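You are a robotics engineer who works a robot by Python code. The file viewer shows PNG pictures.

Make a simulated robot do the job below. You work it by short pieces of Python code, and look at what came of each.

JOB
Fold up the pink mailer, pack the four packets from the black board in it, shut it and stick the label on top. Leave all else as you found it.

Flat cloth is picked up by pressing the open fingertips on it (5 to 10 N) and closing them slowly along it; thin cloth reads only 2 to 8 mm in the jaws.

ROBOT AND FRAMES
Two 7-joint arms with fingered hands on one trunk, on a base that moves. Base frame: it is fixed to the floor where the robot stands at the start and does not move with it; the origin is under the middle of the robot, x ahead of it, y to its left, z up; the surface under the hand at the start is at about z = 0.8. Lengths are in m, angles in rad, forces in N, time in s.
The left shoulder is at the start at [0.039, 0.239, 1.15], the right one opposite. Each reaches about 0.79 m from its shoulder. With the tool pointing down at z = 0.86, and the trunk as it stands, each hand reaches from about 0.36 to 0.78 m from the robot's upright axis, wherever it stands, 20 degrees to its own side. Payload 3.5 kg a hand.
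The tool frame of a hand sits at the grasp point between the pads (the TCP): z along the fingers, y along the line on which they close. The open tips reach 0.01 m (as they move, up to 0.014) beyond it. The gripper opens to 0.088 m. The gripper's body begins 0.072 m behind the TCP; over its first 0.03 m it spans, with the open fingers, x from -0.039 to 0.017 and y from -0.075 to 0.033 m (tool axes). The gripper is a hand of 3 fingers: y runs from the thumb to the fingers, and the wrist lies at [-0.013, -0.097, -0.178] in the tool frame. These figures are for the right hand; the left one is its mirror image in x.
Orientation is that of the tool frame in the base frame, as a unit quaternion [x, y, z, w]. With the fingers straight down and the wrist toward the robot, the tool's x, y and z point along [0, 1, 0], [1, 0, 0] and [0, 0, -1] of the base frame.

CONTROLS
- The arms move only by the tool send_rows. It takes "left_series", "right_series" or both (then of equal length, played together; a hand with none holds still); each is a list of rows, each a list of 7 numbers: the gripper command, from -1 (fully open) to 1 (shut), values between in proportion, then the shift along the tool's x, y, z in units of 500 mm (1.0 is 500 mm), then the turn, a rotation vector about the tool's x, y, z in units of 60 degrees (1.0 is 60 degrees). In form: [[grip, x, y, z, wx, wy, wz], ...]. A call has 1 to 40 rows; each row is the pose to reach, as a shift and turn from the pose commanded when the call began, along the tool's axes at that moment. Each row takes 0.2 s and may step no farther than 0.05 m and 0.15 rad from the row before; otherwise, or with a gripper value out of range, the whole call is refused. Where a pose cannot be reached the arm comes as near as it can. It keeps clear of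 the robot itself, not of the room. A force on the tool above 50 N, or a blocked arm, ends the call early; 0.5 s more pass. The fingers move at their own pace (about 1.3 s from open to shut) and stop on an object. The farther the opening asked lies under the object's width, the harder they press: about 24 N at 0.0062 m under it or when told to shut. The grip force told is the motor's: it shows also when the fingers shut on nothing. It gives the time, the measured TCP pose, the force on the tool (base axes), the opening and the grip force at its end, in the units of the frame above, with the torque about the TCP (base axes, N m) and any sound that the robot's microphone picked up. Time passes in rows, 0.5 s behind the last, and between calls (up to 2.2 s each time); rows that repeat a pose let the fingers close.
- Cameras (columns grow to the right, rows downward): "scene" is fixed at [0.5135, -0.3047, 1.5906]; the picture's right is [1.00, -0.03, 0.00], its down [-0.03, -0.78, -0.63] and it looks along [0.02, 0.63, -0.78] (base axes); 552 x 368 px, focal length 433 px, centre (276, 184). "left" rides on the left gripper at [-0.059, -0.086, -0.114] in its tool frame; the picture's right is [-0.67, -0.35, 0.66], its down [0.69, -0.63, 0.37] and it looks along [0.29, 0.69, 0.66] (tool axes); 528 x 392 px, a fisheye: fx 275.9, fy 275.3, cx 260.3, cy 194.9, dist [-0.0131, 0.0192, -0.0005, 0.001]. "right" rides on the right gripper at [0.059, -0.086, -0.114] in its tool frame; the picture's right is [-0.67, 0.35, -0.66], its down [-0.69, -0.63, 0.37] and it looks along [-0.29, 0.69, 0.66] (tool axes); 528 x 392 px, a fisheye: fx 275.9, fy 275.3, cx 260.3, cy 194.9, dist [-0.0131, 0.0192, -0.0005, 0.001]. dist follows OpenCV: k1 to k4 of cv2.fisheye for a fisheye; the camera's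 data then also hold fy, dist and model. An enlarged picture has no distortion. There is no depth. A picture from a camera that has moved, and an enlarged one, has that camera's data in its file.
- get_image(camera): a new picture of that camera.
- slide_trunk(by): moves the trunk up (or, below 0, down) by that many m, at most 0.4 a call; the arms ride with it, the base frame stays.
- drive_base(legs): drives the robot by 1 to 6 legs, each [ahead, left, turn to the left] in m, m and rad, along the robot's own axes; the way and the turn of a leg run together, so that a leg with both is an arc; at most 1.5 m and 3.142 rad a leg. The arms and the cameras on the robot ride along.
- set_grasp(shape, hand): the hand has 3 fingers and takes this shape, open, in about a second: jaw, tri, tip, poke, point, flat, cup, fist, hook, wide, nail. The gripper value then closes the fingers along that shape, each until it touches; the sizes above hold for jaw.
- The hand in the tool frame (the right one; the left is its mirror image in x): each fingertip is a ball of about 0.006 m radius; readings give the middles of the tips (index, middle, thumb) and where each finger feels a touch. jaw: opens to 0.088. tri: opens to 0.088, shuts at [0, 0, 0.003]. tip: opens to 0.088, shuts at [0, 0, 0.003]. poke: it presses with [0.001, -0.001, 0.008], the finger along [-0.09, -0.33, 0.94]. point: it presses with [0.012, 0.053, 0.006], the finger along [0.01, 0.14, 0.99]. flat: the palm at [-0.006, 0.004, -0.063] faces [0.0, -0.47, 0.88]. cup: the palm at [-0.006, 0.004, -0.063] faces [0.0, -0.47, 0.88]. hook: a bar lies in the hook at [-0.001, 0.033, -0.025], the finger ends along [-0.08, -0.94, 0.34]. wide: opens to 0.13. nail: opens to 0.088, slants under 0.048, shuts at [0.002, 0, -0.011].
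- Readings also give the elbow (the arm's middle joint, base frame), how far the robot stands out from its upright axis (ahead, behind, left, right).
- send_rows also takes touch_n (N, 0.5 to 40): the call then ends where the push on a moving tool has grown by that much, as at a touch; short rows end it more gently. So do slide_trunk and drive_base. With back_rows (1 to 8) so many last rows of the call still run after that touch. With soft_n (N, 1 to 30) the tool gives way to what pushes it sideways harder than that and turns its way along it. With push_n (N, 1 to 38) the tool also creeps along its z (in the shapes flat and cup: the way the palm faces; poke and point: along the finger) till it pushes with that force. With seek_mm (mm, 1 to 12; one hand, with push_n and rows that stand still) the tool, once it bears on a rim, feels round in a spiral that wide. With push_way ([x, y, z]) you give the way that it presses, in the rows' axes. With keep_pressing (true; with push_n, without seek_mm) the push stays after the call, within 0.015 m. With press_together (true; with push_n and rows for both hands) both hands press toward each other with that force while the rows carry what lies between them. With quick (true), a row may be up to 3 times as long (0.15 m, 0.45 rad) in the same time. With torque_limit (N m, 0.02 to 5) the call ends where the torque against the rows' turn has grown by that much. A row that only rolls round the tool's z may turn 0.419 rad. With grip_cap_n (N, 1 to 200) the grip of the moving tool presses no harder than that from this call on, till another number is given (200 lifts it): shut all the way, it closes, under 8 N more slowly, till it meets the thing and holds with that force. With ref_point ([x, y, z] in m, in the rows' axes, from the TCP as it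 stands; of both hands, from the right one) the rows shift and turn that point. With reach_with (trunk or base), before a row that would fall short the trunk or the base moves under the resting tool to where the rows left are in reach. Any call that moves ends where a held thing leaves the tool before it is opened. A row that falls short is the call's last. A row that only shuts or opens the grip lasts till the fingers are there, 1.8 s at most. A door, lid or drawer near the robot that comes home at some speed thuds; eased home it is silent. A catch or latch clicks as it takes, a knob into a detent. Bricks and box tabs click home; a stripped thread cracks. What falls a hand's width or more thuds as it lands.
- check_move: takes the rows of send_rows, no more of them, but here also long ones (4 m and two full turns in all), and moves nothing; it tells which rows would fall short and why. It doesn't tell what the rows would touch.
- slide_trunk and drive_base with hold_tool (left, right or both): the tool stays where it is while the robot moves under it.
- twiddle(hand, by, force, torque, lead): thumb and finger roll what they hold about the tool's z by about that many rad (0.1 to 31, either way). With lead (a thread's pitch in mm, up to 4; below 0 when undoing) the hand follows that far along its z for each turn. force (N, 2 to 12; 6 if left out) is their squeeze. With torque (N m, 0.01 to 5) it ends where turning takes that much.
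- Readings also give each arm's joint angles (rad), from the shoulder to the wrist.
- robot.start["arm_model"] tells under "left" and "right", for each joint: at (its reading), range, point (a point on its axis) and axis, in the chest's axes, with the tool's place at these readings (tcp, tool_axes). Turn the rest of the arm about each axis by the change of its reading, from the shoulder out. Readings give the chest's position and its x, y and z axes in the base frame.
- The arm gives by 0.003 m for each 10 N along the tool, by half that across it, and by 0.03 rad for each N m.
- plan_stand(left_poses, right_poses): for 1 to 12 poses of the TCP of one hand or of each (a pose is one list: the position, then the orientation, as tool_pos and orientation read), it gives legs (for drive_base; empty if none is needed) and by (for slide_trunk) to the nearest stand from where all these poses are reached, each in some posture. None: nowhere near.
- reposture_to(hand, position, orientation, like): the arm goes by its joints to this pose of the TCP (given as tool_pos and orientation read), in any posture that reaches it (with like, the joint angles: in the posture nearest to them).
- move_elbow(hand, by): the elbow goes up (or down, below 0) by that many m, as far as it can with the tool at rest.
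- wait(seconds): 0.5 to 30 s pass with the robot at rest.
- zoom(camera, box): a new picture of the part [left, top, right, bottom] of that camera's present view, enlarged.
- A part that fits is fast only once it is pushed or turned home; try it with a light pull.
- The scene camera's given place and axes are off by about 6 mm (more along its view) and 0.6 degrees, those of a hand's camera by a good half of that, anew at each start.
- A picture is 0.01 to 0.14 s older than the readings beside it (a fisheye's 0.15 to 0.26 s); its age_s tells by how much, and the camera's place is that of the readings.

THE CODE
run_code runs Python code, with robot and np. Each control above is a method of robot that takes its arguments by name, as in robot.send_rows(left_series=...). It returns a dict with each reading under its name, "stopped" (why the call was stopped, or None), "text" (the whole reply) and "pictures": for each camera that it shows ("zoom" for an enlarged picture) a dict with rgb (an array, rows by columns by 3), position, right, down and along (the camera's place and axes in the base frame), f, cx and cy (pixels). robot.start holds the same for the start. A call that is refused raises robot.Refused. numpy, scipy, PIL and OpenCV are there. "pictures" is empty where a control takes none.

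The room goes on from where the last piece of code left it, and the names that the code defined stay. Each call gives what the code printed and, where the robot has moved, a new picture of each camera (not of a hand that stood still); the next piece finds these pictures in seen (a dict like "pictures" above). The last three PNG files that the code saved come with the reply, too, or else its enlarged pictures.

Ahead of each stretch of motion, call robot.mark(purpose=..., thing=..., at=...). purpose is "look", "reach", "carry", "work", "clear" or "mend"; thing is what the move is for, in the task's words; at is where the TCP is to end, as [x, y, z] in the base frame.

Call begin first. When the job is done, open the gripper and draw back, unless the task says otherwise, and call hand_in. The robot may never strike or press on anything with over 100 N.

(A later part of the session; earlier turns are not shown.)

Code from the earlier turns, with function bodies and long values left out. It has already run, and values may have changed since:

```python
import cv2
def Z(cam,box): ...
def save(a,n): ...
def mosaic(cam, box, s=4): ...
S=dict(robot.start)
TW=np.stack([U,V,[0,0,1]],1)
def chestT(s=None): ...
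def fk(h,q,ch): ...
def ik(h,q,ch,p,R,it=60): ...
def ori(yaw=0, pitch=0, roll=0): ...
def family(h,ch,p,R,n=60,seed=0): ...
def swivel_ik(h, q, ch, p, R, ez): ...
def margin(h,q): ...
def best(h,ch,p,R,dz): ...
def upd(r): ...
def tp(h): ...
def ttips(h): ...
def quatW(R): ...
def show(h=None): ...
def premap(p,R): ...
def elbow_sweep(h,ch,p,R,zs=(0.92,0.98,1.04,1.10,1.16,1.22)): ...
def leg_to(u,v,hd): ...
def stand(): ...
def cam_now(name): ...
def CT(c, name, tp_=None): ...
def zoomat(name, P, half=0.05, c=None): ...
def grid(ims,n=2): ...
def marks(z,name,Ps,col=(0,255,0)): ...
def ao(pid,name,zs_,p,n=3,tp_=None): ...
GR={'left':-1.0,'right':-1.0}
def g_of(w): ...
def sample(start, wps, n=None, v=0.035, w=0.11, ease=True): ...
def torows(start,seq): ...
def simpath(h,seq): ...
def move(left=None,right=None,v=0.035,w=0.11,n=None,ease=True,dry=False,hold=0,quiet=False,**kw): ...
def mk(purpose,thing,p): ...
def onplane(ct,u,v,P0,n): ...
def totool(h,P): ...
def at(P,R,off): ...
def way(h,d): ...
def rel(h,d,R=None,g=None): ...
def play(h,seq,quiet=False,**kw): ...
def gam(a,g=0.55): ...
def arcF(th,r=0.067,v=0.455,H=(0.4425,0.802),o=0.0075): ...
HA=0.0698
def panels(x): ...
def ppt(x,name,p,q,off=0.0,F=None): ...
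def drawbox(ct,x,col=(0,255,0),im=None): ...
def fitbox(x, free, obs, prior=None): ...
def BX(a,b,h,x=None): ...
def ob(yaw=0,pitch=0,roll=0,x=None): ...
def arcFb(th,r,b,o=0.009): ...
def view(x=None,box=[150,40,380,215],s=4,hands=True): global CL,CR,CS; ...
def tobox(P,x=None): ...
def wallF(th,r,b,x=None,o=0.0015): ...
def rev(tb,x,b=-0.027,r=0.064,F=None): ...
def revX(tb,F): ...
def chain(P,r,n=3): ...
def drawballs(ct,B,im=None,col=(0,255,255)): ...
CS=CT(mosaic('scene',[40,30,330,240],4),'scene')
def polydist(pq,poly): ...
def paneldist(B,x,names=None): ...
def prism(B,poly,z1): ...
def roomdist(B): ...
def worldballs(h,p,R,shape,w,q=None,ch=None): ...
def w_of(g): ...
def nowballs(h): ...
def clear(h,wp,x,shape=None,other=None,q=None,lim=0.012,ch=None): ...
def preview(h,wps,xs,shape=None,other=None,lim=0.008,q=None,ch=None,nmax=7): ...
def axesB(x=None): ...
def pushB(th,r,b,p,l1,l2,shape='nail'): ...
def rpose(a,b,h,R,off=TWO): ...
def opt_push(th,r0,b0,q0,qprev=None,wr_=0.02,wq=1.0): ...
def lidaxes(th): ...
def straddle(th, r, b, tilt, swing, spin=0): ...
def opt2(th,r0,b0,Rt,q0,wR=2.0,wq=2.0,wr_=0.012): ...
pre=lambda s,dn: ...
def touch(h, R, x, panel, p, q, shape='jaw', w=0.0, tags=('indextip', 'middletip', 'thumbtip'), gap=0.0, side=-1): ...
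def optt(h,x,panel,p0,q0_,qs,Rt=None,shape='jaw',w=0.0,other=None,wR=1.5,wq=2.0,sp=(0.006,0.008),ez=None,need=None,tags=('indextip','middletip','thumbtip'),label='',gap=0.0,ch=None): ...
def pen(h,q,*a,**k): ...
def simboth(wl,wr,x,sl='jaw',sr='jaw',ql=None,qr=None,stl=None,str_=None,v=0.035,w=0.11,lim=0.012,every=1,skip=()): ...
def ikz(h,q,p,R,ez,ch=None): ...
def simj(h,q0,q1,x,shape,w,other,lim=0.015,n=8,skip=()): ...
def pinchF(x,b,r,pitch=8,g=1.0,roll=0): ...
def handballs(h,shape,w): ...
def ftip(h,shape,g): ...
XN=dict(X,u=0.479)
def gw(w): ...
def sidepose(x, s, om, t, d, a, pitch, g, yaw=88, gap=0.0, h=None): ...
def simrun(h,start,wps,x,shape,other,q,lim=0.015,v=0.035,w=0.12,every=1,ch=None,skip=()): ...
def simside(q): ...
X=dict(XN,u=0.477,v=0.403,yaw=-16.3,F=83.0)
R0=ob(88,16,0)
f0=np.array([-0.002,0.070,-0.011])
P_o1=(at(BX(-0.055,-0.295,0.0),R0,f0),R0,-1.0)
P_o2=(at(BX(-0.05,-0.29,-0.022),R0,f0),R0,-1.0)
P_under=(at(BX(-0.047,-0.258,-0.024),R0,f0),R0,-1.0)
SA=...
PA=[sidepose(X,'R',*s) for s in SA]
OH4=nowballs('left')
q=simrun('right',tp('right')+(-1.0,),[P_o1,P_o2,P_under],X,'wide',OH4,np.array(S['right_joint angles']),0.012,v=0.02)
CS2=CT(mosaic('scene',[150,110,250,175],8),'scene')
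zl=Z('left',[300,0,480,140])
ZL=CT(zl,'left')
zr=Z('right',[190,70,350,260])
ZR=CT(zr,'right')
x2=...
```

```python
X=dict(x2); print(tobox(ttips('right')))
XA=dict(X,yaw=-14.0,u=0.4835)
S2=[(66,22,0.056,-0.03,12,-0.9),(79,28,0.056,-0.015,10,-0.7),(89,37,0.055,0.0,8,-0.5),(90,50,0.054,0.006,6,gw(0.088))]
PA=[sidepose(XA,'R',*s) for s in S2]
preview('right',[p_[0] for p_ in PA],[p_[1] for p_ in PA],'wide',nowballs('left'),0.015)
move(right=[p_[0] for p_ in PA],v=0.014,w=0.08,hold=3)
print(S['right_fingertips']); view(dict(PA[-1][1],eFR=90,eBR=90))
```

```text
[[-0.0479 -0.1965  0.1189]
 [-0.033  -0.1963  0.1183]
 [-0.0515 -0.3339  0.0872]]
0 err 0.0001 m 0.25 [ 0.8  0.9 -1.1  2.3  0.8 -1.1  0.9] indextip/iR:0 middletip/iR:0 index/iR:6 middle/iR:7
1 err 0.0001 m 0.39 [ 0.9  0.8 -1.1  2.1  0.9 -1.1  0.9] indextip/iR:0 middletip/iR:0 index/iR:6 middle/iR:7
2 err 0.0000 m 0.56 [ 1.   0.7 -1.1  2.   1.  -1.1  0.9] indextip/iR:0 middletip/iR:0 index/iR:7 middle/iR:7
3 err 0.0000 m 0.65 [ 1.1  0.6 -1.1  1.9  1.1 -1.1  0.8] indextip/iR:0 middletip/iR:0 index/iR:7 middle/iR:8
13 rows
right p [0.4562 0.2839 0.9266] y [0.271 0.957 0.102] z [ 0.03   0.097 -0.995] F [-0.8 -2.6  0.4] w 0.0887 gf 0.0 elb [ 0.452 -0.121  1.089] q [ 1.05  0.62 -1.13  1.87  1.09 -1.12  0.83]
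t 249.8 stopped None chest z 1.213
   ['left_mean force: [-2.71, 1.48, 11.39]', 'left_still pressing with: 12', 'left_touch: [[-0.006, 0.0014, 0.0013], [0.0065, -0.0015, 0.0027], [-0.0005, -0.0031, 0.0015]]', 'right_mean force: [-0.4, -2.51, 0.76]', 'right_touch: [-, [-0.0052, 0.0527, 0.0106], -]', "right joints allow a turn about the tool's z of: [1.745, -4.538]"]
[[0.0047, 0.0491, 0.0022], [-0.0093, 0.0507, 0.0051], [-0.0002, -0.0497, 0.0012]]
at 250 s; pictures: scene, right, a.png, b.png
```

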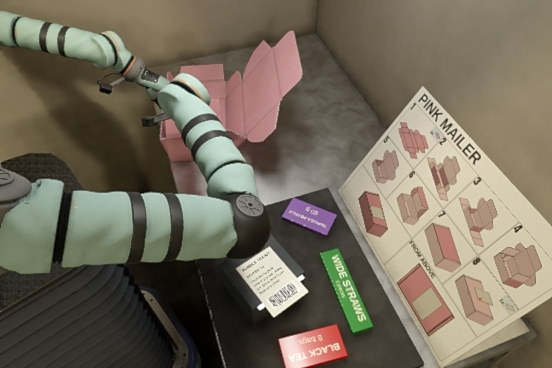

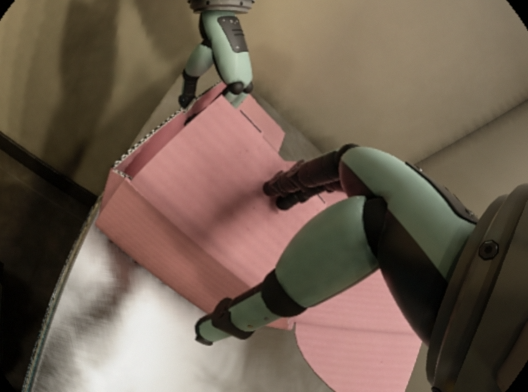

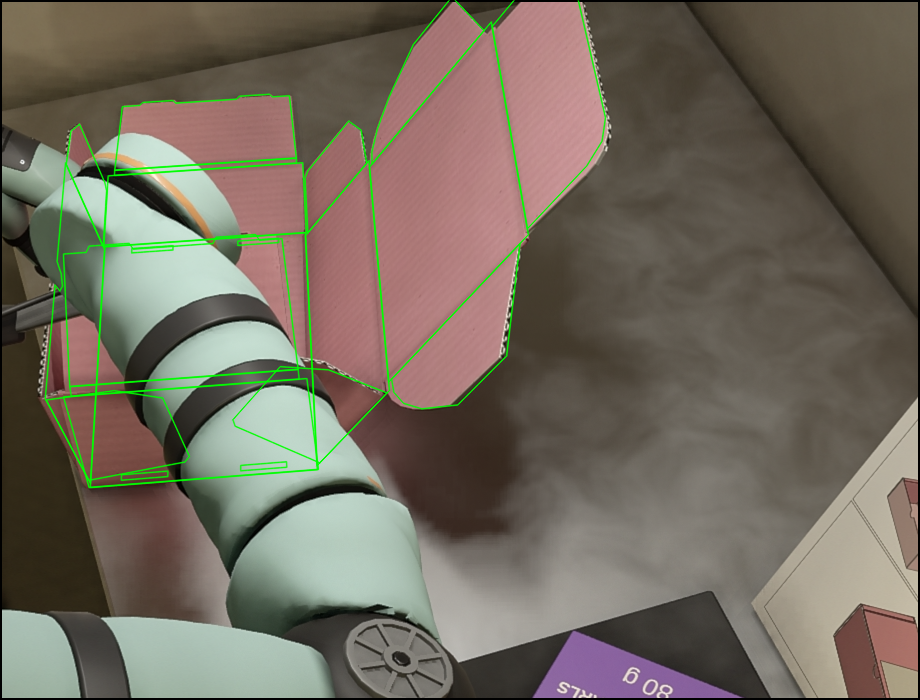

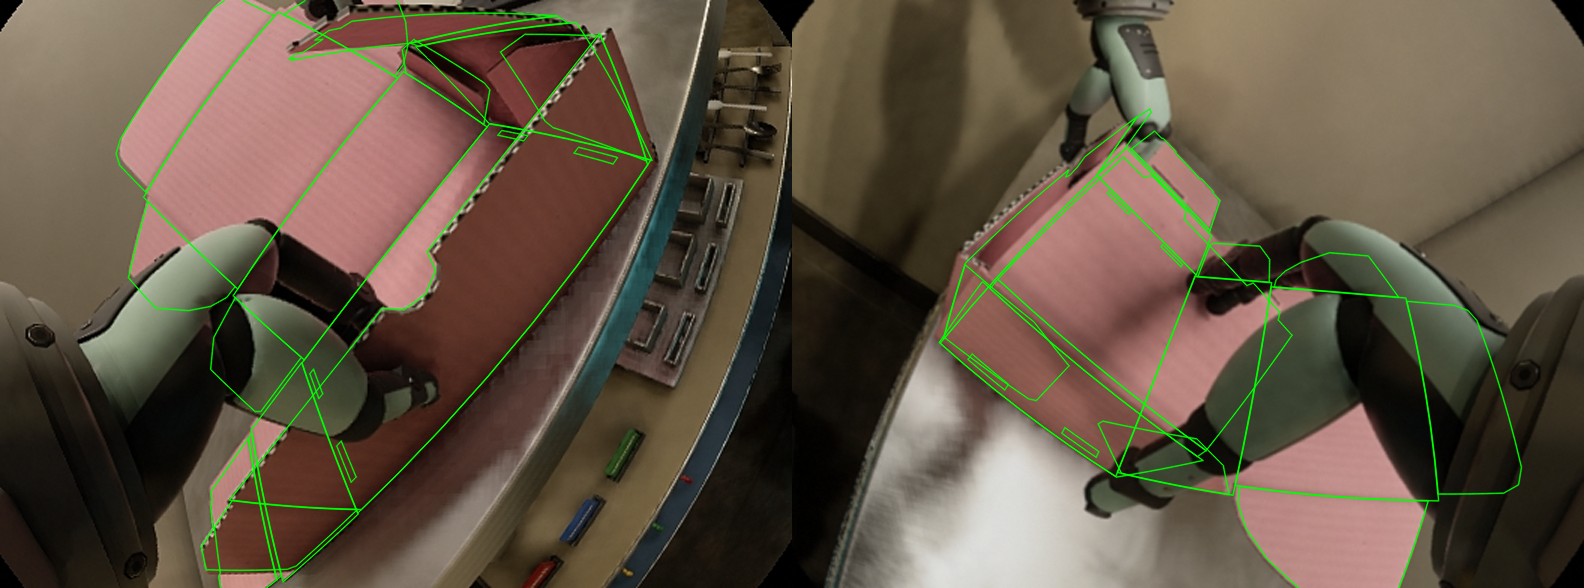

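```python
zl=Z('left',[180,0,440,130]); ZL=CT(zl,'left'); save(cv2.resize(zl['rgb'],None,fx=2,fy=2,interpolation=cv2.INTER_CUBIC),'b.png')
zr=Z('right',[80,70,330,340]); ZR=CT(zr,'right'); save(cv2.resize(zr['rgb'],None,fx=2,fy=2,interpolation=cv2.INTER_CUBIC),'c.png'); print(zl['rgb'].shape,zr['rgb'].shape)
```

```text
(528, 528, 3) (528, 528, 3)
at 250 s; pictures: b.png, c.png
```

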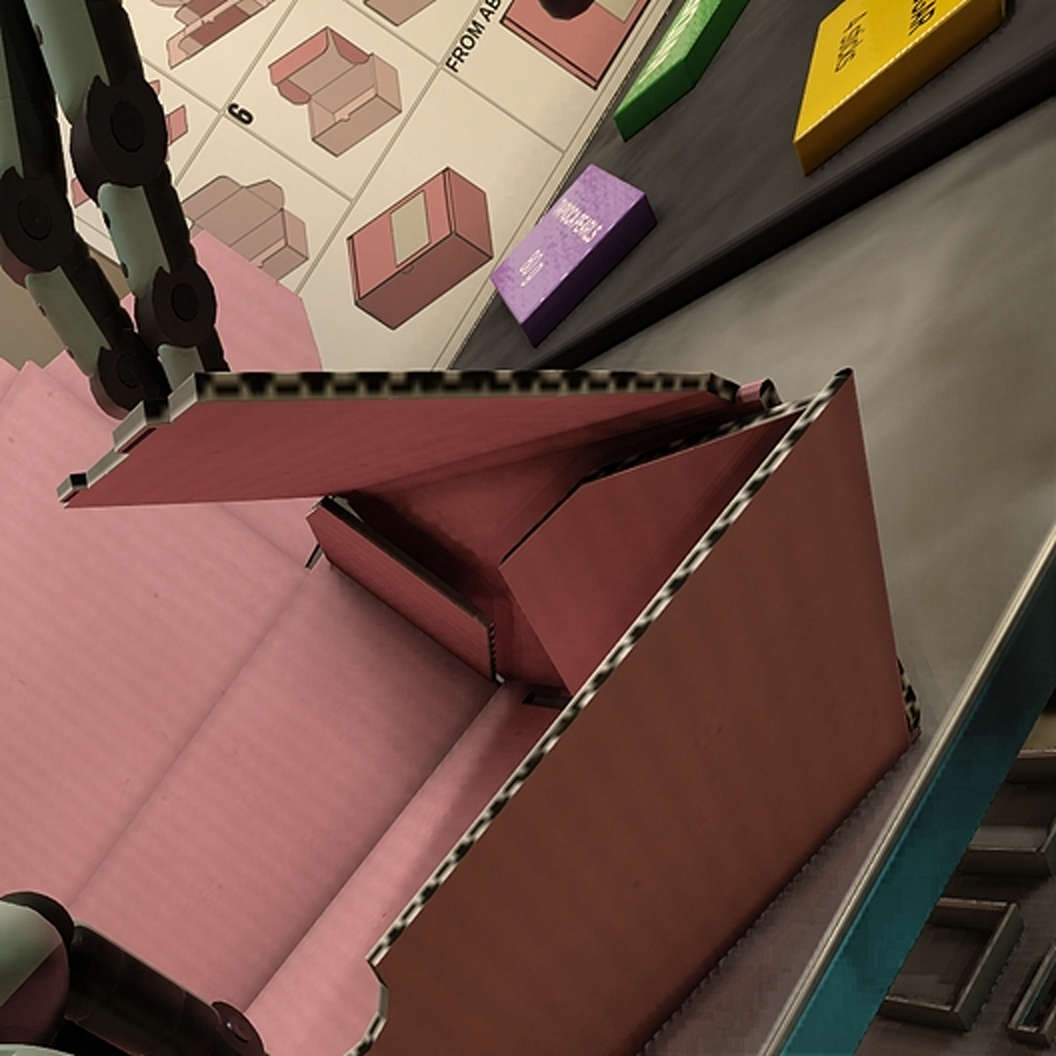

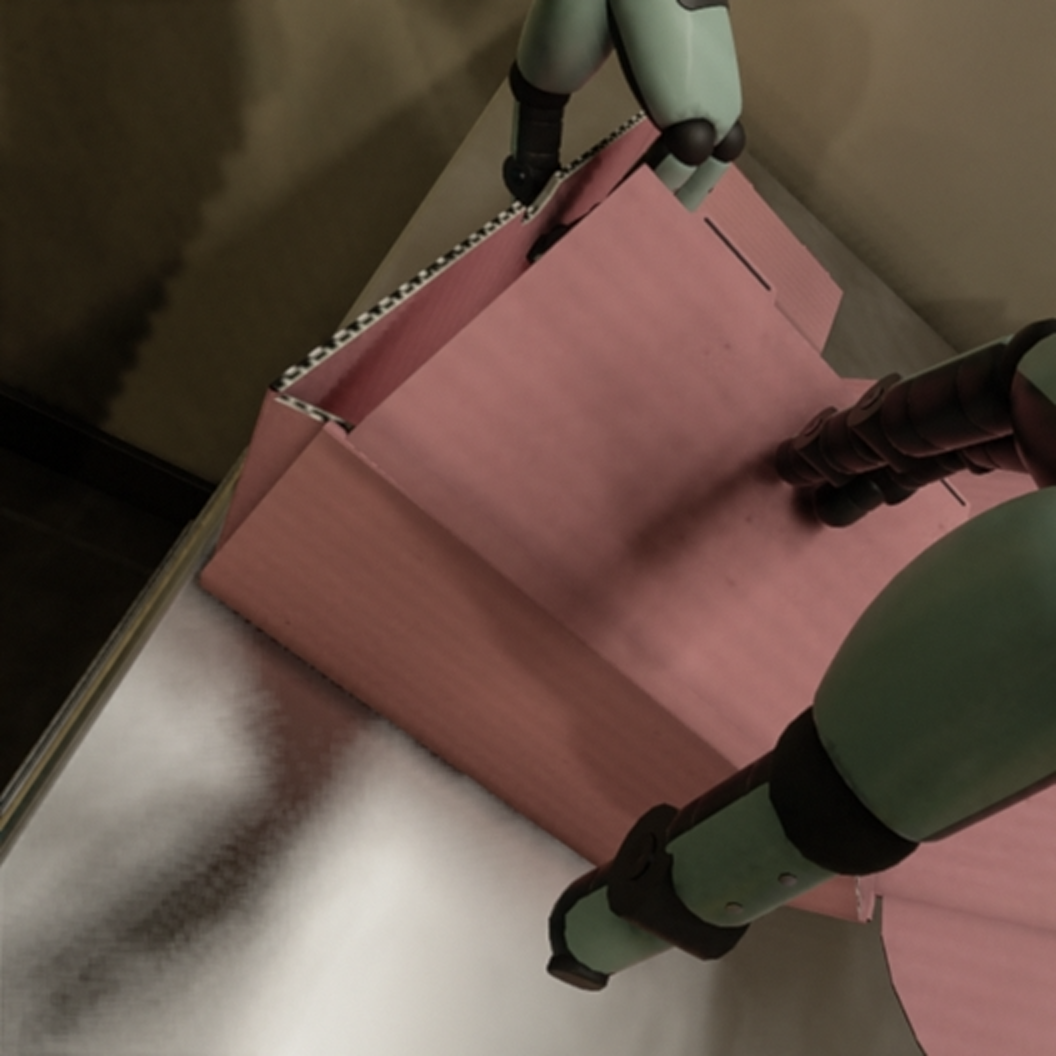

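```python
H=lambda c,x,y,*a:(c,x/2,y/2)+a
x2=fitbox(dict(PA[-1][1],eFR=100,eBR=95),['u','v','yaw','oR','tR','B','F','eFR','eBR'],[H(ZL,196,374,'iR',0.0765,-0.063,-0.003),H(ZL,65,506,'iR',0.0765,0.063),H(ZL,706,374,'iR',0,-0.066,-0.003),H(ZL,852,371,'F',0.0763,-0.11,-0.003),H(ZL,502,567,'eFR',0.065,0.059),H(ZL,307,518,'eBR',0.04,0.072),H(ZL,489,629,'eBR',0.065,0.007),H(ZL,908,745,'F',0,-0.11,-0.003),
 H(ZR,645,165,'iR',0.0765,-0.063,-0.003),H(ZR,349,436,'iR',0,-0.066,-0.003),H(ZR,325,424,'oR',0.0787,-0.0705,-0.003),H(ZR,199,580,'oR',0,-0.0705,-0.003),H(ZR,272,388,'F',0.0763,-0.11,-0.003),(CS,292,97,'iL',0.0765,0.063),(CS,123,106,'iL',0.0765,-0.063),(CS,502,353,'dR',0.069,0.103)])
print(tobox(ttips('right'),x2)); F=panels(x2); o,d,l,n=F['iR']
print('tips d,a,n',[(np.round([(t-o)@d,(t-o)@l,(t-o)@n],4)) for t in ttips('right')[:2]])
print('ear corner vs panel',np.round([(ppt(x2,'eBR',0.065,0.059)-o)@k for k in (d,l,n)],4),tobox(ppt(x2,'eBR',0.065,0.059),x2))
```

```text
{'u': 0.4812, 'v': 0.4042, 'z': 0.8032, 'yaw': -14.7, 'F': 82.0, 'pitch': 0, 'roll': 0, 'B': 51.8, 'lid': 0.3, 'eBR': 98.3, 'eFR': 103.7, 'oR': 91.7, 'tR': 44.8} res mm [1.9 0.7 2.9 2.6 0.1 1.3 3.7 2.3 1.  3.  3.2 2.2 0.8 1.6 0.8 4.1]
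[[ 0.0026 -0.0735  0.1262]
 [ 0.0166 -0.0719  0.1235]
 [ 0.0055 -0.172   0.1171]]
tips d,a,n [array([ 0.0543,  0.0026, -0.0064]), array([ 0.0536,  0.0166, -0.0034])]
ear corner vs panel [0.0071 0.0557 0.004 ] [ 0.0557 -0.1006  0.0861]
at 250 s; pictures: none, as the robot has not moved
```

```python
X=dict(x2)
def hookT(x,B,b,pitch,w=0.045,depth=0.022,yaw=0):
    xx=dict(x,B=B); E=ppt(xx,'tuck',0.0715,b,-0.003); R=ob(yaw,pitch,0,x); f=ftip('left','jaw',g_of(w))[0]
    return (at(E,R,f+np.array([0,0.004*depth/0.022-0.007,-depth])),R,g_of(w)),xx
OHR=worldballs('right',*tp('right'),'wide',w_of(GR['right']),np.array(S['right_joint angles']))
for pitch in (12,20,28):
    q=np.array([1.2,0.5,-0.8,0.8,1.2,-0.8,0.3])
    for B in (52,60,70,80,89):
        wp,xx=hookT(X,B,0.02,pitch)
        q,e,o=clear('left',wp,xx,'jaw',OHR,q,0.012); print(pitch,B,round(e,4),np.round(wp[0],3),np.round(q,2),np.round(fk('left',q,chestT())[2][3],2),o[:4])
```

```text
12 52 0.0001 [0.704 0.364 1.001] [ 1.34  0.32 -0.8   0.72  1.34 -0.91  0.17] [0.29 0.44 1.15] [(0, 'index', 'tuck'), (0, 'middle', 'tuck'), (9, 'thumbtip', 'tuck'), (10, 'indextip', 'tuck')]
12 60 0.0002 [0.672 0.372 1.023] [ 1.27  0.48 -0.82  1.05  1.31 -1.02  0.38] [0.27 0.49 1.15] [(0, 'index', 'tuck'), (0, 'middle', 'tuck'), (8, 'indextip', 'tuck'), (8, 'middletip', 'tuck')]
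12 70 0.0001 [0.629 0.384 1.045] [ 1.2   0.63 -0.81  1.34  1.32 -1.13  0.55] [0.24 0.53 1.14] [(0, 'index', 'tuck'), (0, 'middle', 'tuck'), (6, 'indextip', 'tuck'), (6, 'middletip', 'tuck')]
12 80 0.0001 [0.583 0.396 1.058] [ 1.14  0.78 -0.78  1.59  1.34 -1.2   0.67] [0.21 0.57 1.14] [(0, 'index', 'tuck'), (0, 'middle', 'tuck'), (4, 'indextip', 'tuck'), (4, 'middletip', 'tuck')]
12 89 0.0 [0.54  0.407 1.062] [ 1.06  0.9  -0.75  1.78  1.37 -1.22  0.75] [0.17 0.59 1.15] [(0, 'index', 'tuck'), (0, 'middle', 'tuck'), (2, 'indextip', 'tuck'), (2, 'middletip', 'tuck')]
20 52 0.0001 [0.707 0.363 0.999] [ 1.26  0.37 -0.81  0.86  1.24 -0.73  0.19] [0.28 0.46 1.13] [(0, 'index', 'tuck'), (0, 'middle', 'tuck'), (1, 'thumbtip', 'tuck'), (10, 'thumbtip', 'lid')]
20 60 0.0002 [0.676 0.371 1.021] [ 1.2   0.51 -0.82  1.14  1.18 -0.84  0.39] [0.26 0.5  1.13] [(0, 'index', 'tuck'), (0, 'middle', 'tuck'), (9, 'thumbtip', 'tuck'), (10, 'indextip', 'tuck')]
20 70 0.0002 [0.632 0.383 1.042] [ 1.13  0.66 -0.8   1.42  1.17 -0.95  0.56] [0.23 0.54 1.13] [(0, 'index', 'tuck'), (0, 'middle', 'tuck'), (8, 'indextip', 'tuck'), (8, 'middletip', 'tuck')]
20 80 0.0001 [0.586 0.395 1.055] [ 1.06  0.8  -0.76  1.65  1.18 -1.02  0.67] [0.19 0.57 1.13] [(0, 'index', 'tuck'), (0, 'middle', 'tuck'), (6, 'indextip', 'tuck'), (6, 'middletip', 'tuck')]
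20 89 0.0 [0.544 0.406 1.06 ] [ 0.98  0.92 -0.72  1.84  1.19 -1.05  0.74] [0.16 0.6  1.13] [(0, 'index', 'tuck'), (0, 'middle', 'tuck'), (4, 'indextip', 'tuck'), (4, 'middletip', 'tuck')]
28 52 0.0002 [0.711 0.362 0.996] [ 1.19  0.4  -0.84  0.93  1.13 -0.54  0.19] [0.27 0.47 1.12] [(-6, 'thumbtip', 'tuck'), (0, 'index', 'tuck'), (0, 'middle', 'tuck'), (5, 'thumb', 'tuck')]
28 60 0.0 [0.679 0.37  1.019] [ 1.13  0.53 -0.82  1.2   1.03 -0.66  0.41] [0.24 0.51 1.11] [(0, 'index', 'tuck'), (0, 'middle', 'tuck'), (1, 'thumbtip', 'tuck'), (10, 'thumbtip', 'lid')]
28 70 0.0 [0.636 0.382 1.04 ] [ 1.05  0.66 -0.78  1.47  1.   -0.78  0.56] [0.21 0.54 1.11] [(0, 'index', 'tuck'), (0, 'middle', 'tuck'), (10, 'indextip', 'tuck'), (10, 'middletip', 'tuck')]
28 80 0.0001 [0.59  0.394 1.053] [ 0.97  0.79 -0.73  1.7   1.01 -0.86  0.66] [0.18 0.57 1.11] [(0, 'index', 'tuck'), (0, 'middle', 'tuck'), (8, 'indextip', 'tuck'), (8, 'middletip', 'tuck')]
28 89 0.0 [0.547 0.405 1.058] [ 0.88  0.91 -0.68  1.87  1.01 -0.89  0.73] [0.14 0.6  1.11] [(0, 'index', 'tuck'), (0, 'middle', 'tuck'), (6, 'indextip', 'tuck'), (6, 'middletip', 'tuck')]
at 250 s; pictures: none, as the robot has not moved
```

```python
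wp,xx=sidepose(X,'R',83,61,0.053,0.008,5,gw(0.088),gap=-0.002)
print(tobox(wp[0]),tobox(tp('right')[0]))
move(right=[wp],n=3,ease=False,hold=3)
print(TW.T@np.array(S['right_mean force']),S['right_fingertips'])
zl=Z('left',[180,0,440,130]); ZL=CT(zl,'left'); save(cv2.resize(zl['rgb'],None,fx=2,fy=2,interpolation=cv2.INTER_CUBIC),'b.png')
```

```text
[ 0.0038 -0.1306  0.1182] [ 0.0063 -0.1227  0.1234]
3 rows
right p [0.4505 0.2764 0.9215] y [0.293 0.952 0.09 ] z [ 0.033  0.084 -0.996] F [ 0.6 -0.7  2.8] w 0.0887 gf 0.0 elb [ 0.447 -0.121  1.087] q [ 1.03  0.63 -1.14  1.9   1.07 -1.14  0.87]
t 251.8 stopped None chest z 1.213
   ['left_mean force: [-2.72, -0.16, 10.29]', 'left_still pressing with: 12', 'left_touch: [[-0.0047, 0.0007, 0.0032], [0.0105, -0.0018, 0.0026], [0.0003, -0.003, 0.0022]]', 'right_mean force: [0.41, -0.83, 2.31]', 'right_touch: [-, [-0.0057, 0.0513, 0.0101], -]', "right joints allow a turn about the tool's z of: [1.571, -4.538]"]
[ 0.135  -0.9158  2.31  ] [[0.0047, 0.0491, 0.0022], [-0.0091, 0.0486, 0.0033], [-0.0002, -0.0512, 0.001]]
at 252 s; pictures: scene, right, b.png
```

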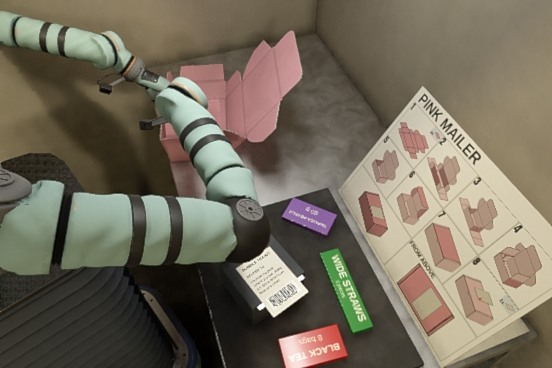

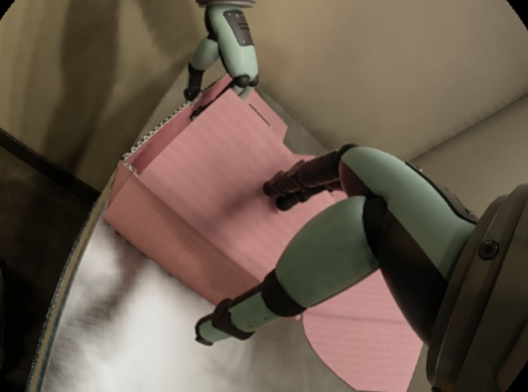

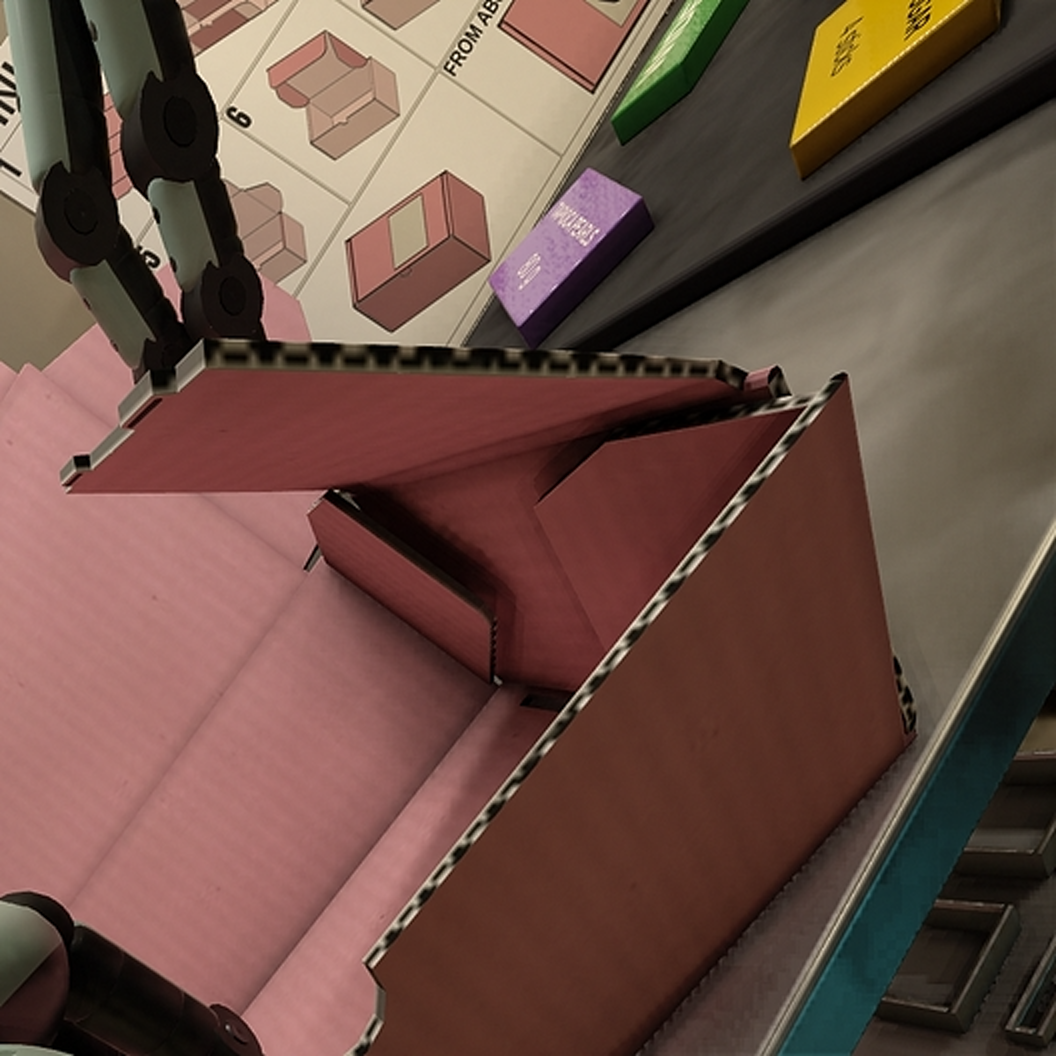

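```python
X=dict(X,oR=84,tR=58,eFR=90)
OHR=worldballs('right',*tp('right'),'wide',w_of(GR['right']),np.array(S['right_joint angles']))
pl,Rl=tp('left'); zl_=Rl[:,2]
HK=[hookT(X,B,0.02,p_,0.048,0.024) for B,p_ in [(52,10),(60,11),(70,12),(80,14),(90,16),(94,17)]]
h0=HK[0][0]; da=np.array([np.cos(np.radians(X['yaw'])),np.sin(np.radians(X['yaw'])),0])
wl=[(pl-zl_*0.06,Rl,g_of(0.036)),(BX(0.03,0.035,0.17),ob(-4,10),h0[2]),(h0[0]+[0,0,0.042]-da*0.03,h0[1],h0[2]),(h0[0]+[0,0,0.036]+da*0.008,h0[1],h0[2]),(h0[0]+da*0.008,h0[1],h0[2])]
q=simrun('left',(pl,Rl,g_of(0.03)),wl,X,'jaw',OHR,np.array(S['left_joint angles']),lim=0.02)
preview('left',[k[0] for k in HK],[k[1] for k in HK],'jaw',OHR,0.02,q)
print([clear('right',tp('right')+(g_of(0.088),),k[1],'jaw',None,None,0.015)[2][-3:] for k in HK[-2:]])
```

```text
0.0 [ 0.5  1.1 -0.8  1.9  1.2 -0.7  0.2] [0.04 0.62 1.09] [(14, 'indextip', 'F'), (14, 'thumbtip', 'F'), (15, 'thumb', 'F'), (16, 'index', 'F')]
0.0 [ 0.6  1.2 -0.8  2.   1.3 -0.7  0.3] [0.04 0.63 1.11] []
0.0 [ 0.6  1.1 -0.8  1.9  1.3 -0.8  0.4] [0.06 0.62 1.11] []
0.0 [ 0.7  1.1 -0.8  1.9  1.3 -0.9  0.4] [0.08 0.62 1.11] []
0.0 [ 0.8  1.  -0.8  1.8  1.3 -0.9  0.5] [0.11 0.61 1.11] []
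0.0 [ 0.9  0.9 -0.8  1.8  1.3 -1.   0.5] [0.14 0.6  1.12] []
0.0 [ 1.   0.9 -0.8  1.7  1.3 -1.   0.5] [0.17 0.59 1.12] []
0.0 [ 1.1  0.8 -0.8  1.5  1.3 -1.1  0.5] [0.19 0.57 1.13] []
0.0 [ 1.1  0.7 -0.9  1.4  1.4 -1.1  0.5] [0.22 0.55 1.14] []
0.0 [ 1.2  0.6 -0.9  1.3  1.4 -1.1  0.5] [0.25 0.53 1.15] []
0.0001 [ 1.3  0.5 -0.9  1.1  1.4 -1.1  0.4] [0.27 0.5  1.16] []
0.0 [ 1.4  0.4 -0.9  0.8  1.4 -1.   0.3] [0.29 0.46 1.17] [(8, 'indextip', 'tuck'), (8, 'middletip', 'tuck'), (16, 'index', 'tuck'), (16, 'middle', 'tuck')]
0.0 [ 1.4  0.3 -0.8  0.6  1.4 -0.9  0.1] [0.3  0.43 1.17] [(8, 'index', 'tuck'), (8, 'indextip', 'tuck'), (8, 'middle', 'tuck'), (8, 'middletip', 'tuck')]
0.0 [ 1.4  0.3 -0.8  0.6  1.4 -0.9  0.1] [0.3  0.42 1.17] [(6, 'thumbtip', 'tuck'), (7, 'index', 'tuck'), (7, 'middle', 'tuck'), (16, 'indextip', 'tuck')]
0 err 0.0000 m 0.65 [ 1.4  0.3 -0.9  0.7  1.4 -0.9  0.2] index/tuck:-1 middle/tuck:-1 indextip/tuck:11 middletip/tuck:11 thumbtip/tuck:12 thumbtip/lid:16
1 err 0.0000 m 0.90 [ 1.3  0.5 -0.9  1.   1.4 -1.   0.4] index/tuck:-1 middle/tuck:-1 indextip/tuck:9 middletip/tuck:9 thumbtip/tuck:19
2 err 0.0001 m 1.06 [ 1.2  0.7 -0.9  1.4  1.3 -1.1  0.6] index/tuck:-1 middle/tuck:-1 indextip/tuck:7 middletip/tuck:7
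3 err 0.0001 m 0.90 [ 1.1  0.8 -0.8  1.6  1.3 -1.1  0.7] index/tuck:-1 middle/tuck:-1 indextip/tuck:5 middletip/tuck:5
4 err 0.0001 m 0.68 [ 1.   1.  -0.8  1.8  1.3 -1.1  0.8] index/tuck:-1 middle/tuck:-1 indextip/tuck:3 middletip/tuck:3
5 err 0.0000 m 0.60 [ 1.   1.  -0.8  1.9  1.3 -1.1  0.8] index/tuck:-1 middle/tuck:-1 indextip/tuck:2 middletip/tuck:2
[[(-2, 'middletip', 'iR'), (5, 'index', 'iR'), (5, 'middle', 'iR')], [(-2, 'middletip', 'iR'), (5, 'index', 'iR'), (5, 'middle', 'iR')]]
at 252 s; pictures: none, as the robot has not moved
```

```python
off=-zl_*0.004
mk('reach','lid of the pink mailer, to stand the back wall up',h0[0])
seq=[(pl+off,Rl,g_of(0.02)),(pl+off-zl_*0.002,Rl,g_of(0.03))]+sample((pl+off-zl_*0.002,Rl,g_of(0.03)),[(p+off,R,g) for p,R,g in wl],v=0.033)
play('left',seq); print(wl[-1][0]); show('right')
view(X)
```

```text
left p [0.7127 0.3621 0.9964] y [ 0.952 -0.256  0.169] z [ 0.165 -0.04  -0.986] F [ 2.5 -2.1  2. ] w 0.0495 gf 0.0 elb [0.304 0.43  1.163] q [ 1.39  0.28 -0.84  0.62  1.4  -0.92  0.13]
t 255.7 stopped None chest z 1.2136
   touch [None, [0.0112, 0.0325, 0.0096], None] []
[0.7093 0.3625 0.9996]
right p [0.4532 0.2764 0.9208] y [0.291 0.953 0.09 ] z [ 0.031  0.085 -0.996] F [ 0.  -0.6  0.1] w 0.0891 gf 0.0 elb [ 0.447 -0.121  1.087] q [ 1.03  0.63 -1.14  1.91  1.06 -1.15  0.87]
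t 255.7 stopped None chest z 1.2136
at 256 s; pictures: scene, left, a.png, b.png
```

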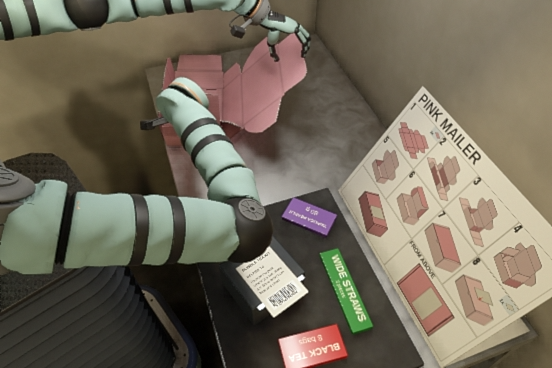

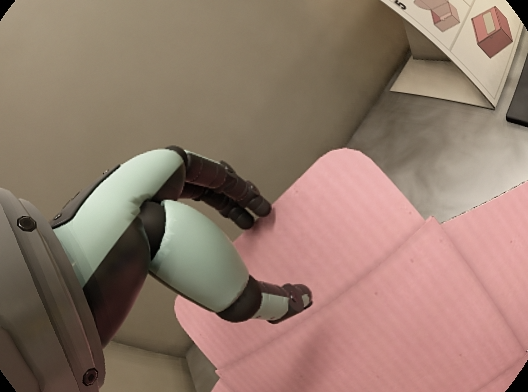

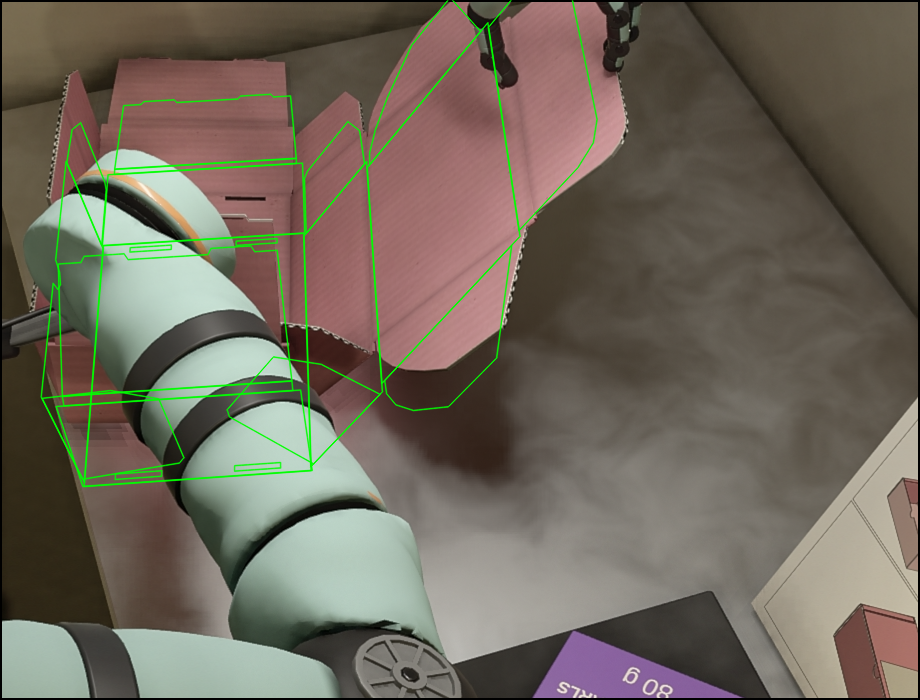

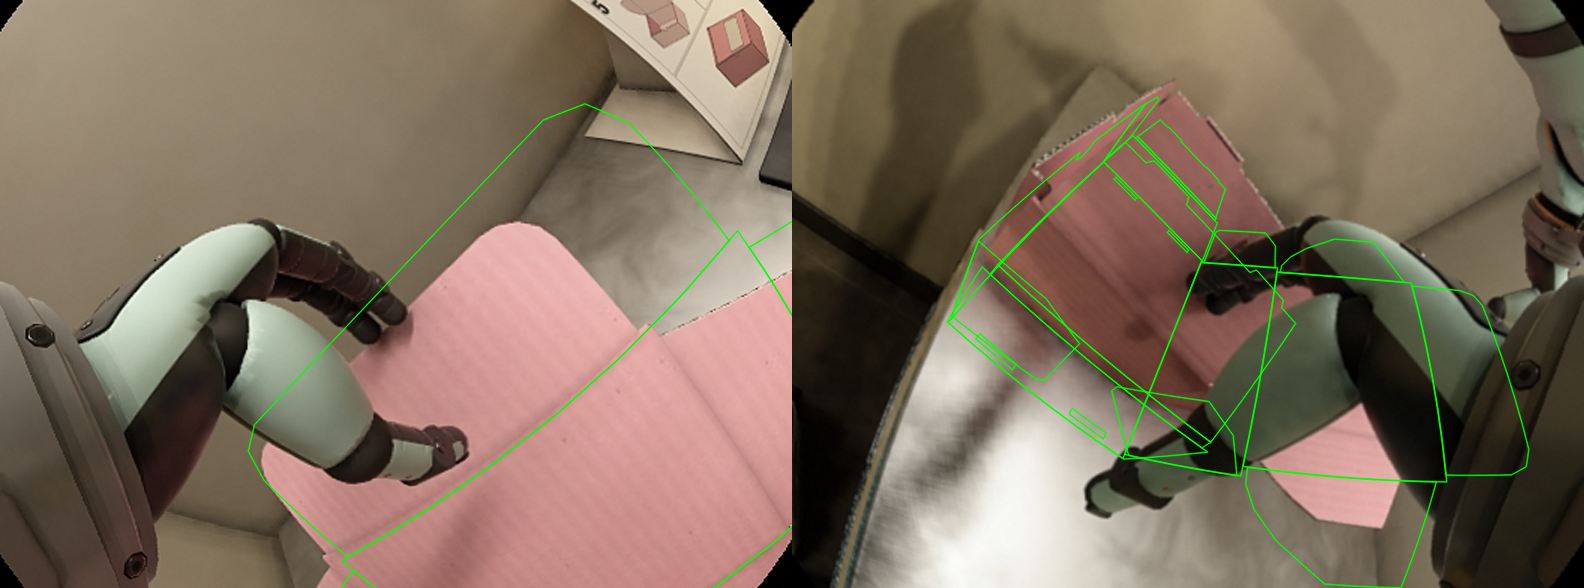

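```python
x2=fitbox(dict(X,v=0.445,oR=70,tR=35,B=48),['u','v','yaw','oR','tR','B','F','lid','tuck','eBR'],[(CS,285,62,'iL',0.0765,0.063),(CS,119,60,'iL',0.0765,-0.063),(CS,245,198,'base',0.0367,0.107),(CS,346,92,'eBL',0.065,0.007),(CS,504,326,'dR',0.069,0.103),(CS,447,370,'dR',0.069,0.059),(CS,274,220,'iR',0.0765,0.063),(CS,77,70,'eFL',0.065,0.059),(CS,374,350,'eBR',0,0.075),(CS,283,323,'eBR',0.065,0.059),
 (CR,1175-792,80,'iR',0.0765,-0.063,-0.003),(CR,1030-792,198,'oR',0.0787,-0.0705,-0.003),(CR,984-792,230,'oR',0,-0.0705,-0.003),(CR,1031-792,170,'F',0.0763,-0.11,-0.003),(CR,1381-792,527,'dR',0.069,0.103),(CR,1318-792,519,'dR',0.069,0.059),(CL,520,222,'tuck',0.0656,-0.092),(CL,646,324,'lid',0.1345,-0.103),(CL,324,557,'lid',0.1345,0.103)])
view(x2); print(tobox(ttips('right'),x2),tobox(ttips('left'),x2),np.round(ppt(x2,'iL',0.08,-0.048),3),np.round(ppt(x2,'iL',0.0765,-0.063),3))
```

```text
{'u': 0.4859, 'v': 0.4523, 'z': 0.8032, 'yaw': -15.8, 'F': 84.8, 'pitch': 0, 'roll': 0, 'B': 42.4, 'lid': 1.4, 'eBR': 80.9, 'eFR': 90, 'oR': 86.6, 'tR': 21.3, 'tuck': -10.8} res mm [ 1.9  5.9  2.3 44.6  1.1  2.5 14.7  7.5  1.3  2.   6.9  2.6 21.2  4.7  0.9  2.   1.7  0.2  3.3]
[[ 0.0127 -0.129   0.1198]
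 [ 0.0264 -0.1282  0.1191]
 [ 0.0156 -0.2282  0.1122]] [[ 0.2739 -0.0294  0.1958]
 [ 0.2755 -0.0164  0.1961]
 [ 0.2128 -0.0251  0.1858]] [0.515 0.733 0.803] [0.5   0.734 0.803]
at 256 s; pictures: a.png, b.png
```

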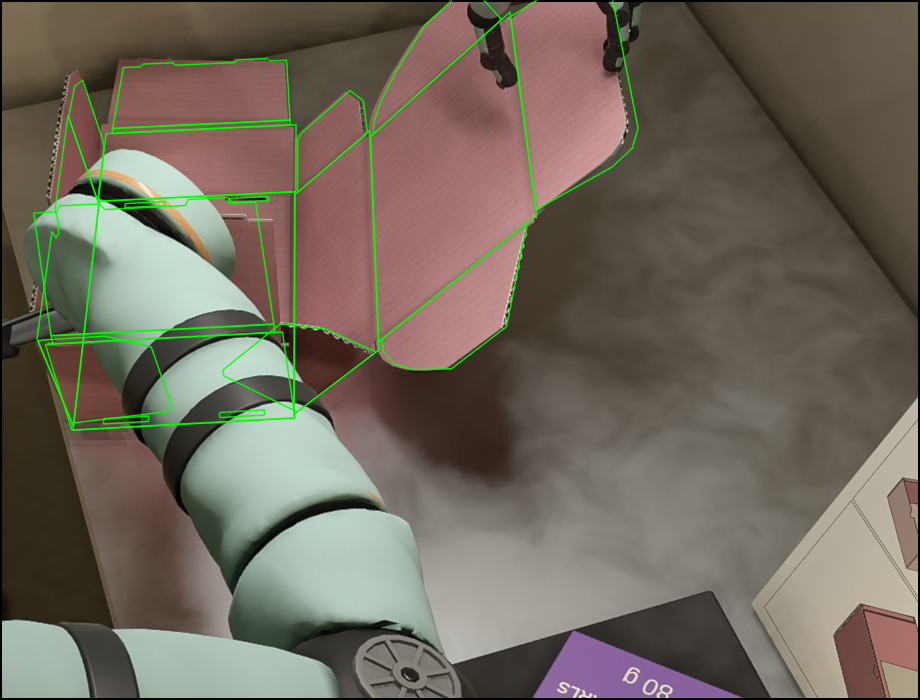

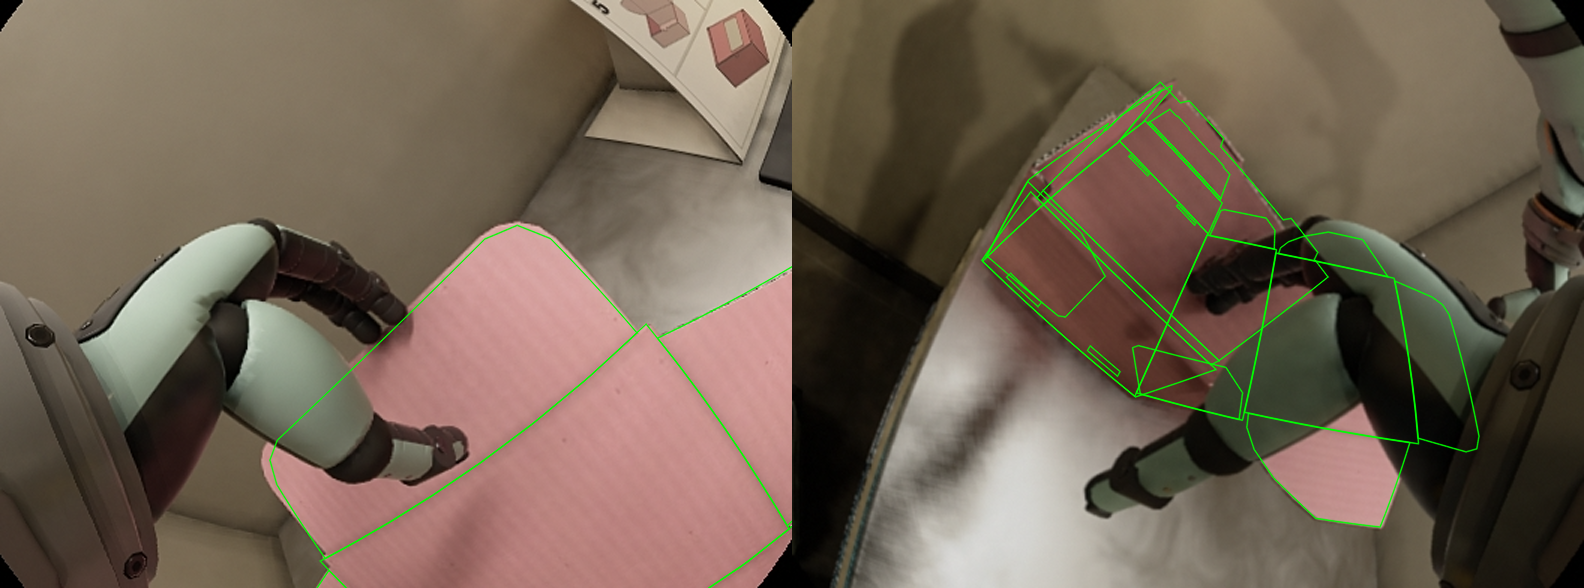

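```python
obs=[(CS,285,62,'iL',0.0765,0.063),(CS,119,60,'iL',0.0765,-0.063),(CS,245,198,'base',0.0367,0.107),(CS,346,92,'eBL',0.065,0.059),(CS,504,326,'dR',0.069,0.103),(CS,447,370,'dR',0.069,0.059),(CS,274,220,'iR',0.0765,0.063),(CS,77,70,'eFL',0.065,0.007),(CS,374,350,'eBR',0,0.075),(CS,283,323,'eBR',0.065,0.059),
 (CR,1175-792,80,'iR',0.0765,-0.063,-0.003),(CR,1030-792,198,'oR',0.0787,-0.0705,-0.003),(CR,1031-792,170,'F',0.0763,-0.11,-0.003),(CR,1381-792,527,'dR',0.069,0.103),(CR,1318-792,519,'dR',0.069,0.059),(CL,520,222,'tuck',0.0656,-0.092),(CL,646,324,'lid',0.1345,-0.103),(CL,324,557,'lid',0.1345,0.103),(CS,100,126,'oL',0.0787,-0.0705)]
obs[3]=(CS,346,92,'eBL',0.065,0.059); obs[7]=(CS,77,70,'eFL',0.065,0.059)
x2=fitbox(x2,['u','v','z','pitch','roll','yaw','oR','tR','B','F','lid','tuck','eBR'],obs)
view(x2); print(tobox(ttips('right'),x2),tobox(ttips('left'),x2),np.round(ppt(x2,'iL',0.0765,-0.063),3),[np.round(ppt(x2,'base',a,b)[2],4) for a in(-HA,HA) for b in(-.113,.113)])
```

```text
{'u': 0.4838, 'v': 0.4504, 'z': 0.8091, 'yaw': -15.7, 'F': 82.4, 'pitch': 3.7, 'roll': -0.4, 'B': 45.6, 'lid': 1.4, 'eBR': 80.2, 'eFR': 90, 'oR': 80.5, 'tR': 18.6, 'tuck': -11.1} res mm [1.2 0.3 0.2 1.1 1.1 2.2 2.5 1.5 1.1 2.7 3.5 0.2 2.9 0.7 0.9 1.1 1.2 2.5 1. ]
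[[ 0.014  -0.1266  0.1198]
 [ 0.0276 -0.1258  0.1191]
 [ 0.0167 -0.2258  0.1122]] [[ 0.2753 -0.0274  0.1958]
 [ 0.2769 -0.0145  0.1961]
 [ 0.2143 -0.0231  0.1858]] [0.497 0.732 0.811] [np.float64(0.8144), np.float64(0.8128), np.float64(0.8054), np.float64(0.8038)]
at 256 s; pictures: a.png, b.png
```

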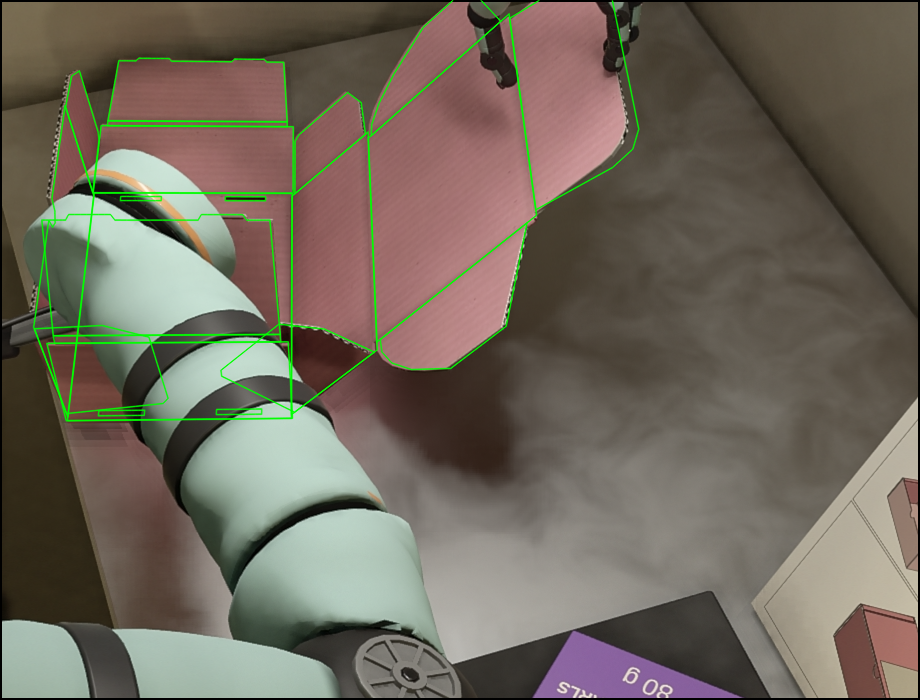

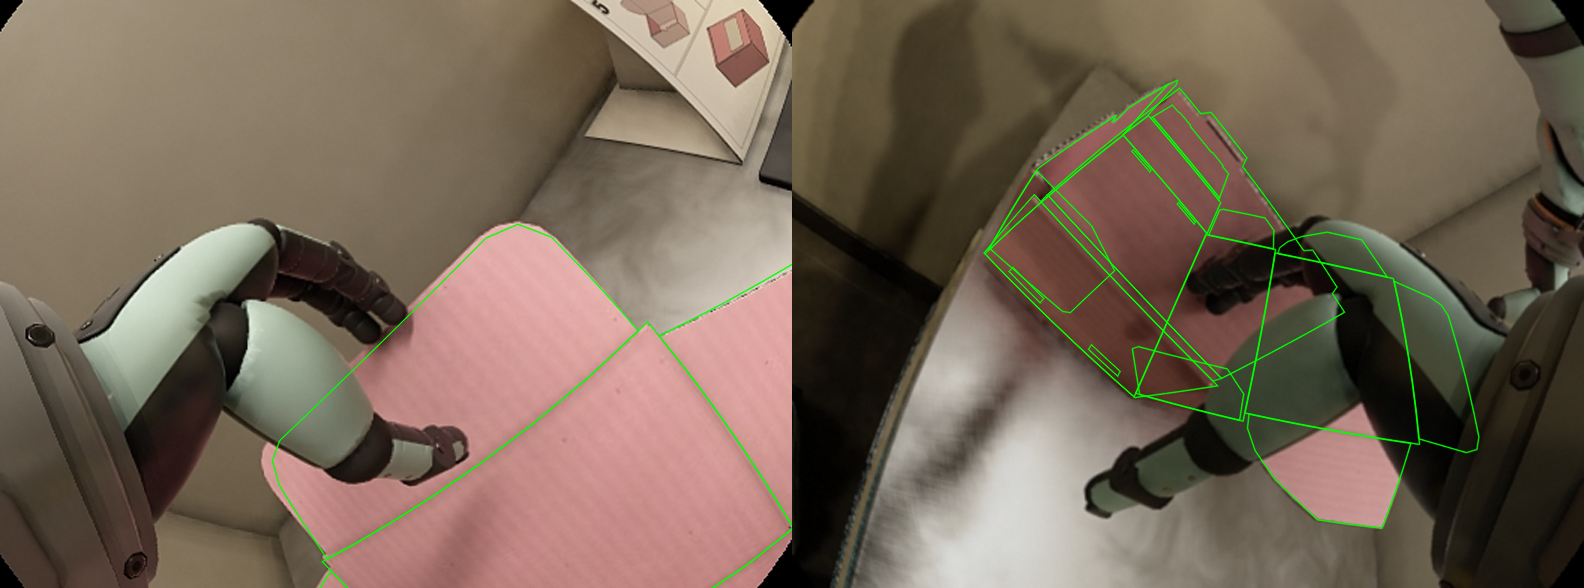

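```python
pl,Rl=tp('left'); Rn=ob(0,7,0,x2)
mk('mend','lid of the pink mailer',pl+[0,0,0.048])
move(left=[(pl+[-0.003,0.004,0.05],Rn,g_of(0.06))],v=0.015)
show('right')
view(dict(x2,z=0.8032,pitch=0,roll=0,tuck=0,B=49))
```

```text
5 rows
left p [0.7068 0.3671 1.0466] y [ 0.958 -0.262  0.12 ] z [ 0.116 -0.03  -0.993] F [ 0.2 -0.1 -0.1] w 0.0581 gf 0.0 elb [0.309 0.433 1.191] q [ 1.48  0.31 -0.8   0.62  1.47 -1.09  0.17]
t 257.7 stopped None chest z 1.2136
   ['right_touch: [-, [-0.0091, 0.0613, -0.0083], -]', "left joints allow a turn about the tool's z of: [0.175, -1.047]"]
right p [0.4532 0.2765 0.9206] y [0.291 0.953 0.09 ] z [ 0.031  0.085 -0.996] F [-0.3 -1.  -0.6] w 0.0891 gf 0.1 elb [ 0.447 -0.121  1.087] q [ 1.03  0.63 -1.14  1.91  1.06 -1.15  0.87]
t 257.7 stopped None chest z 1.2136
at 258 s; pictures: scene, left, a.png, b.png
```

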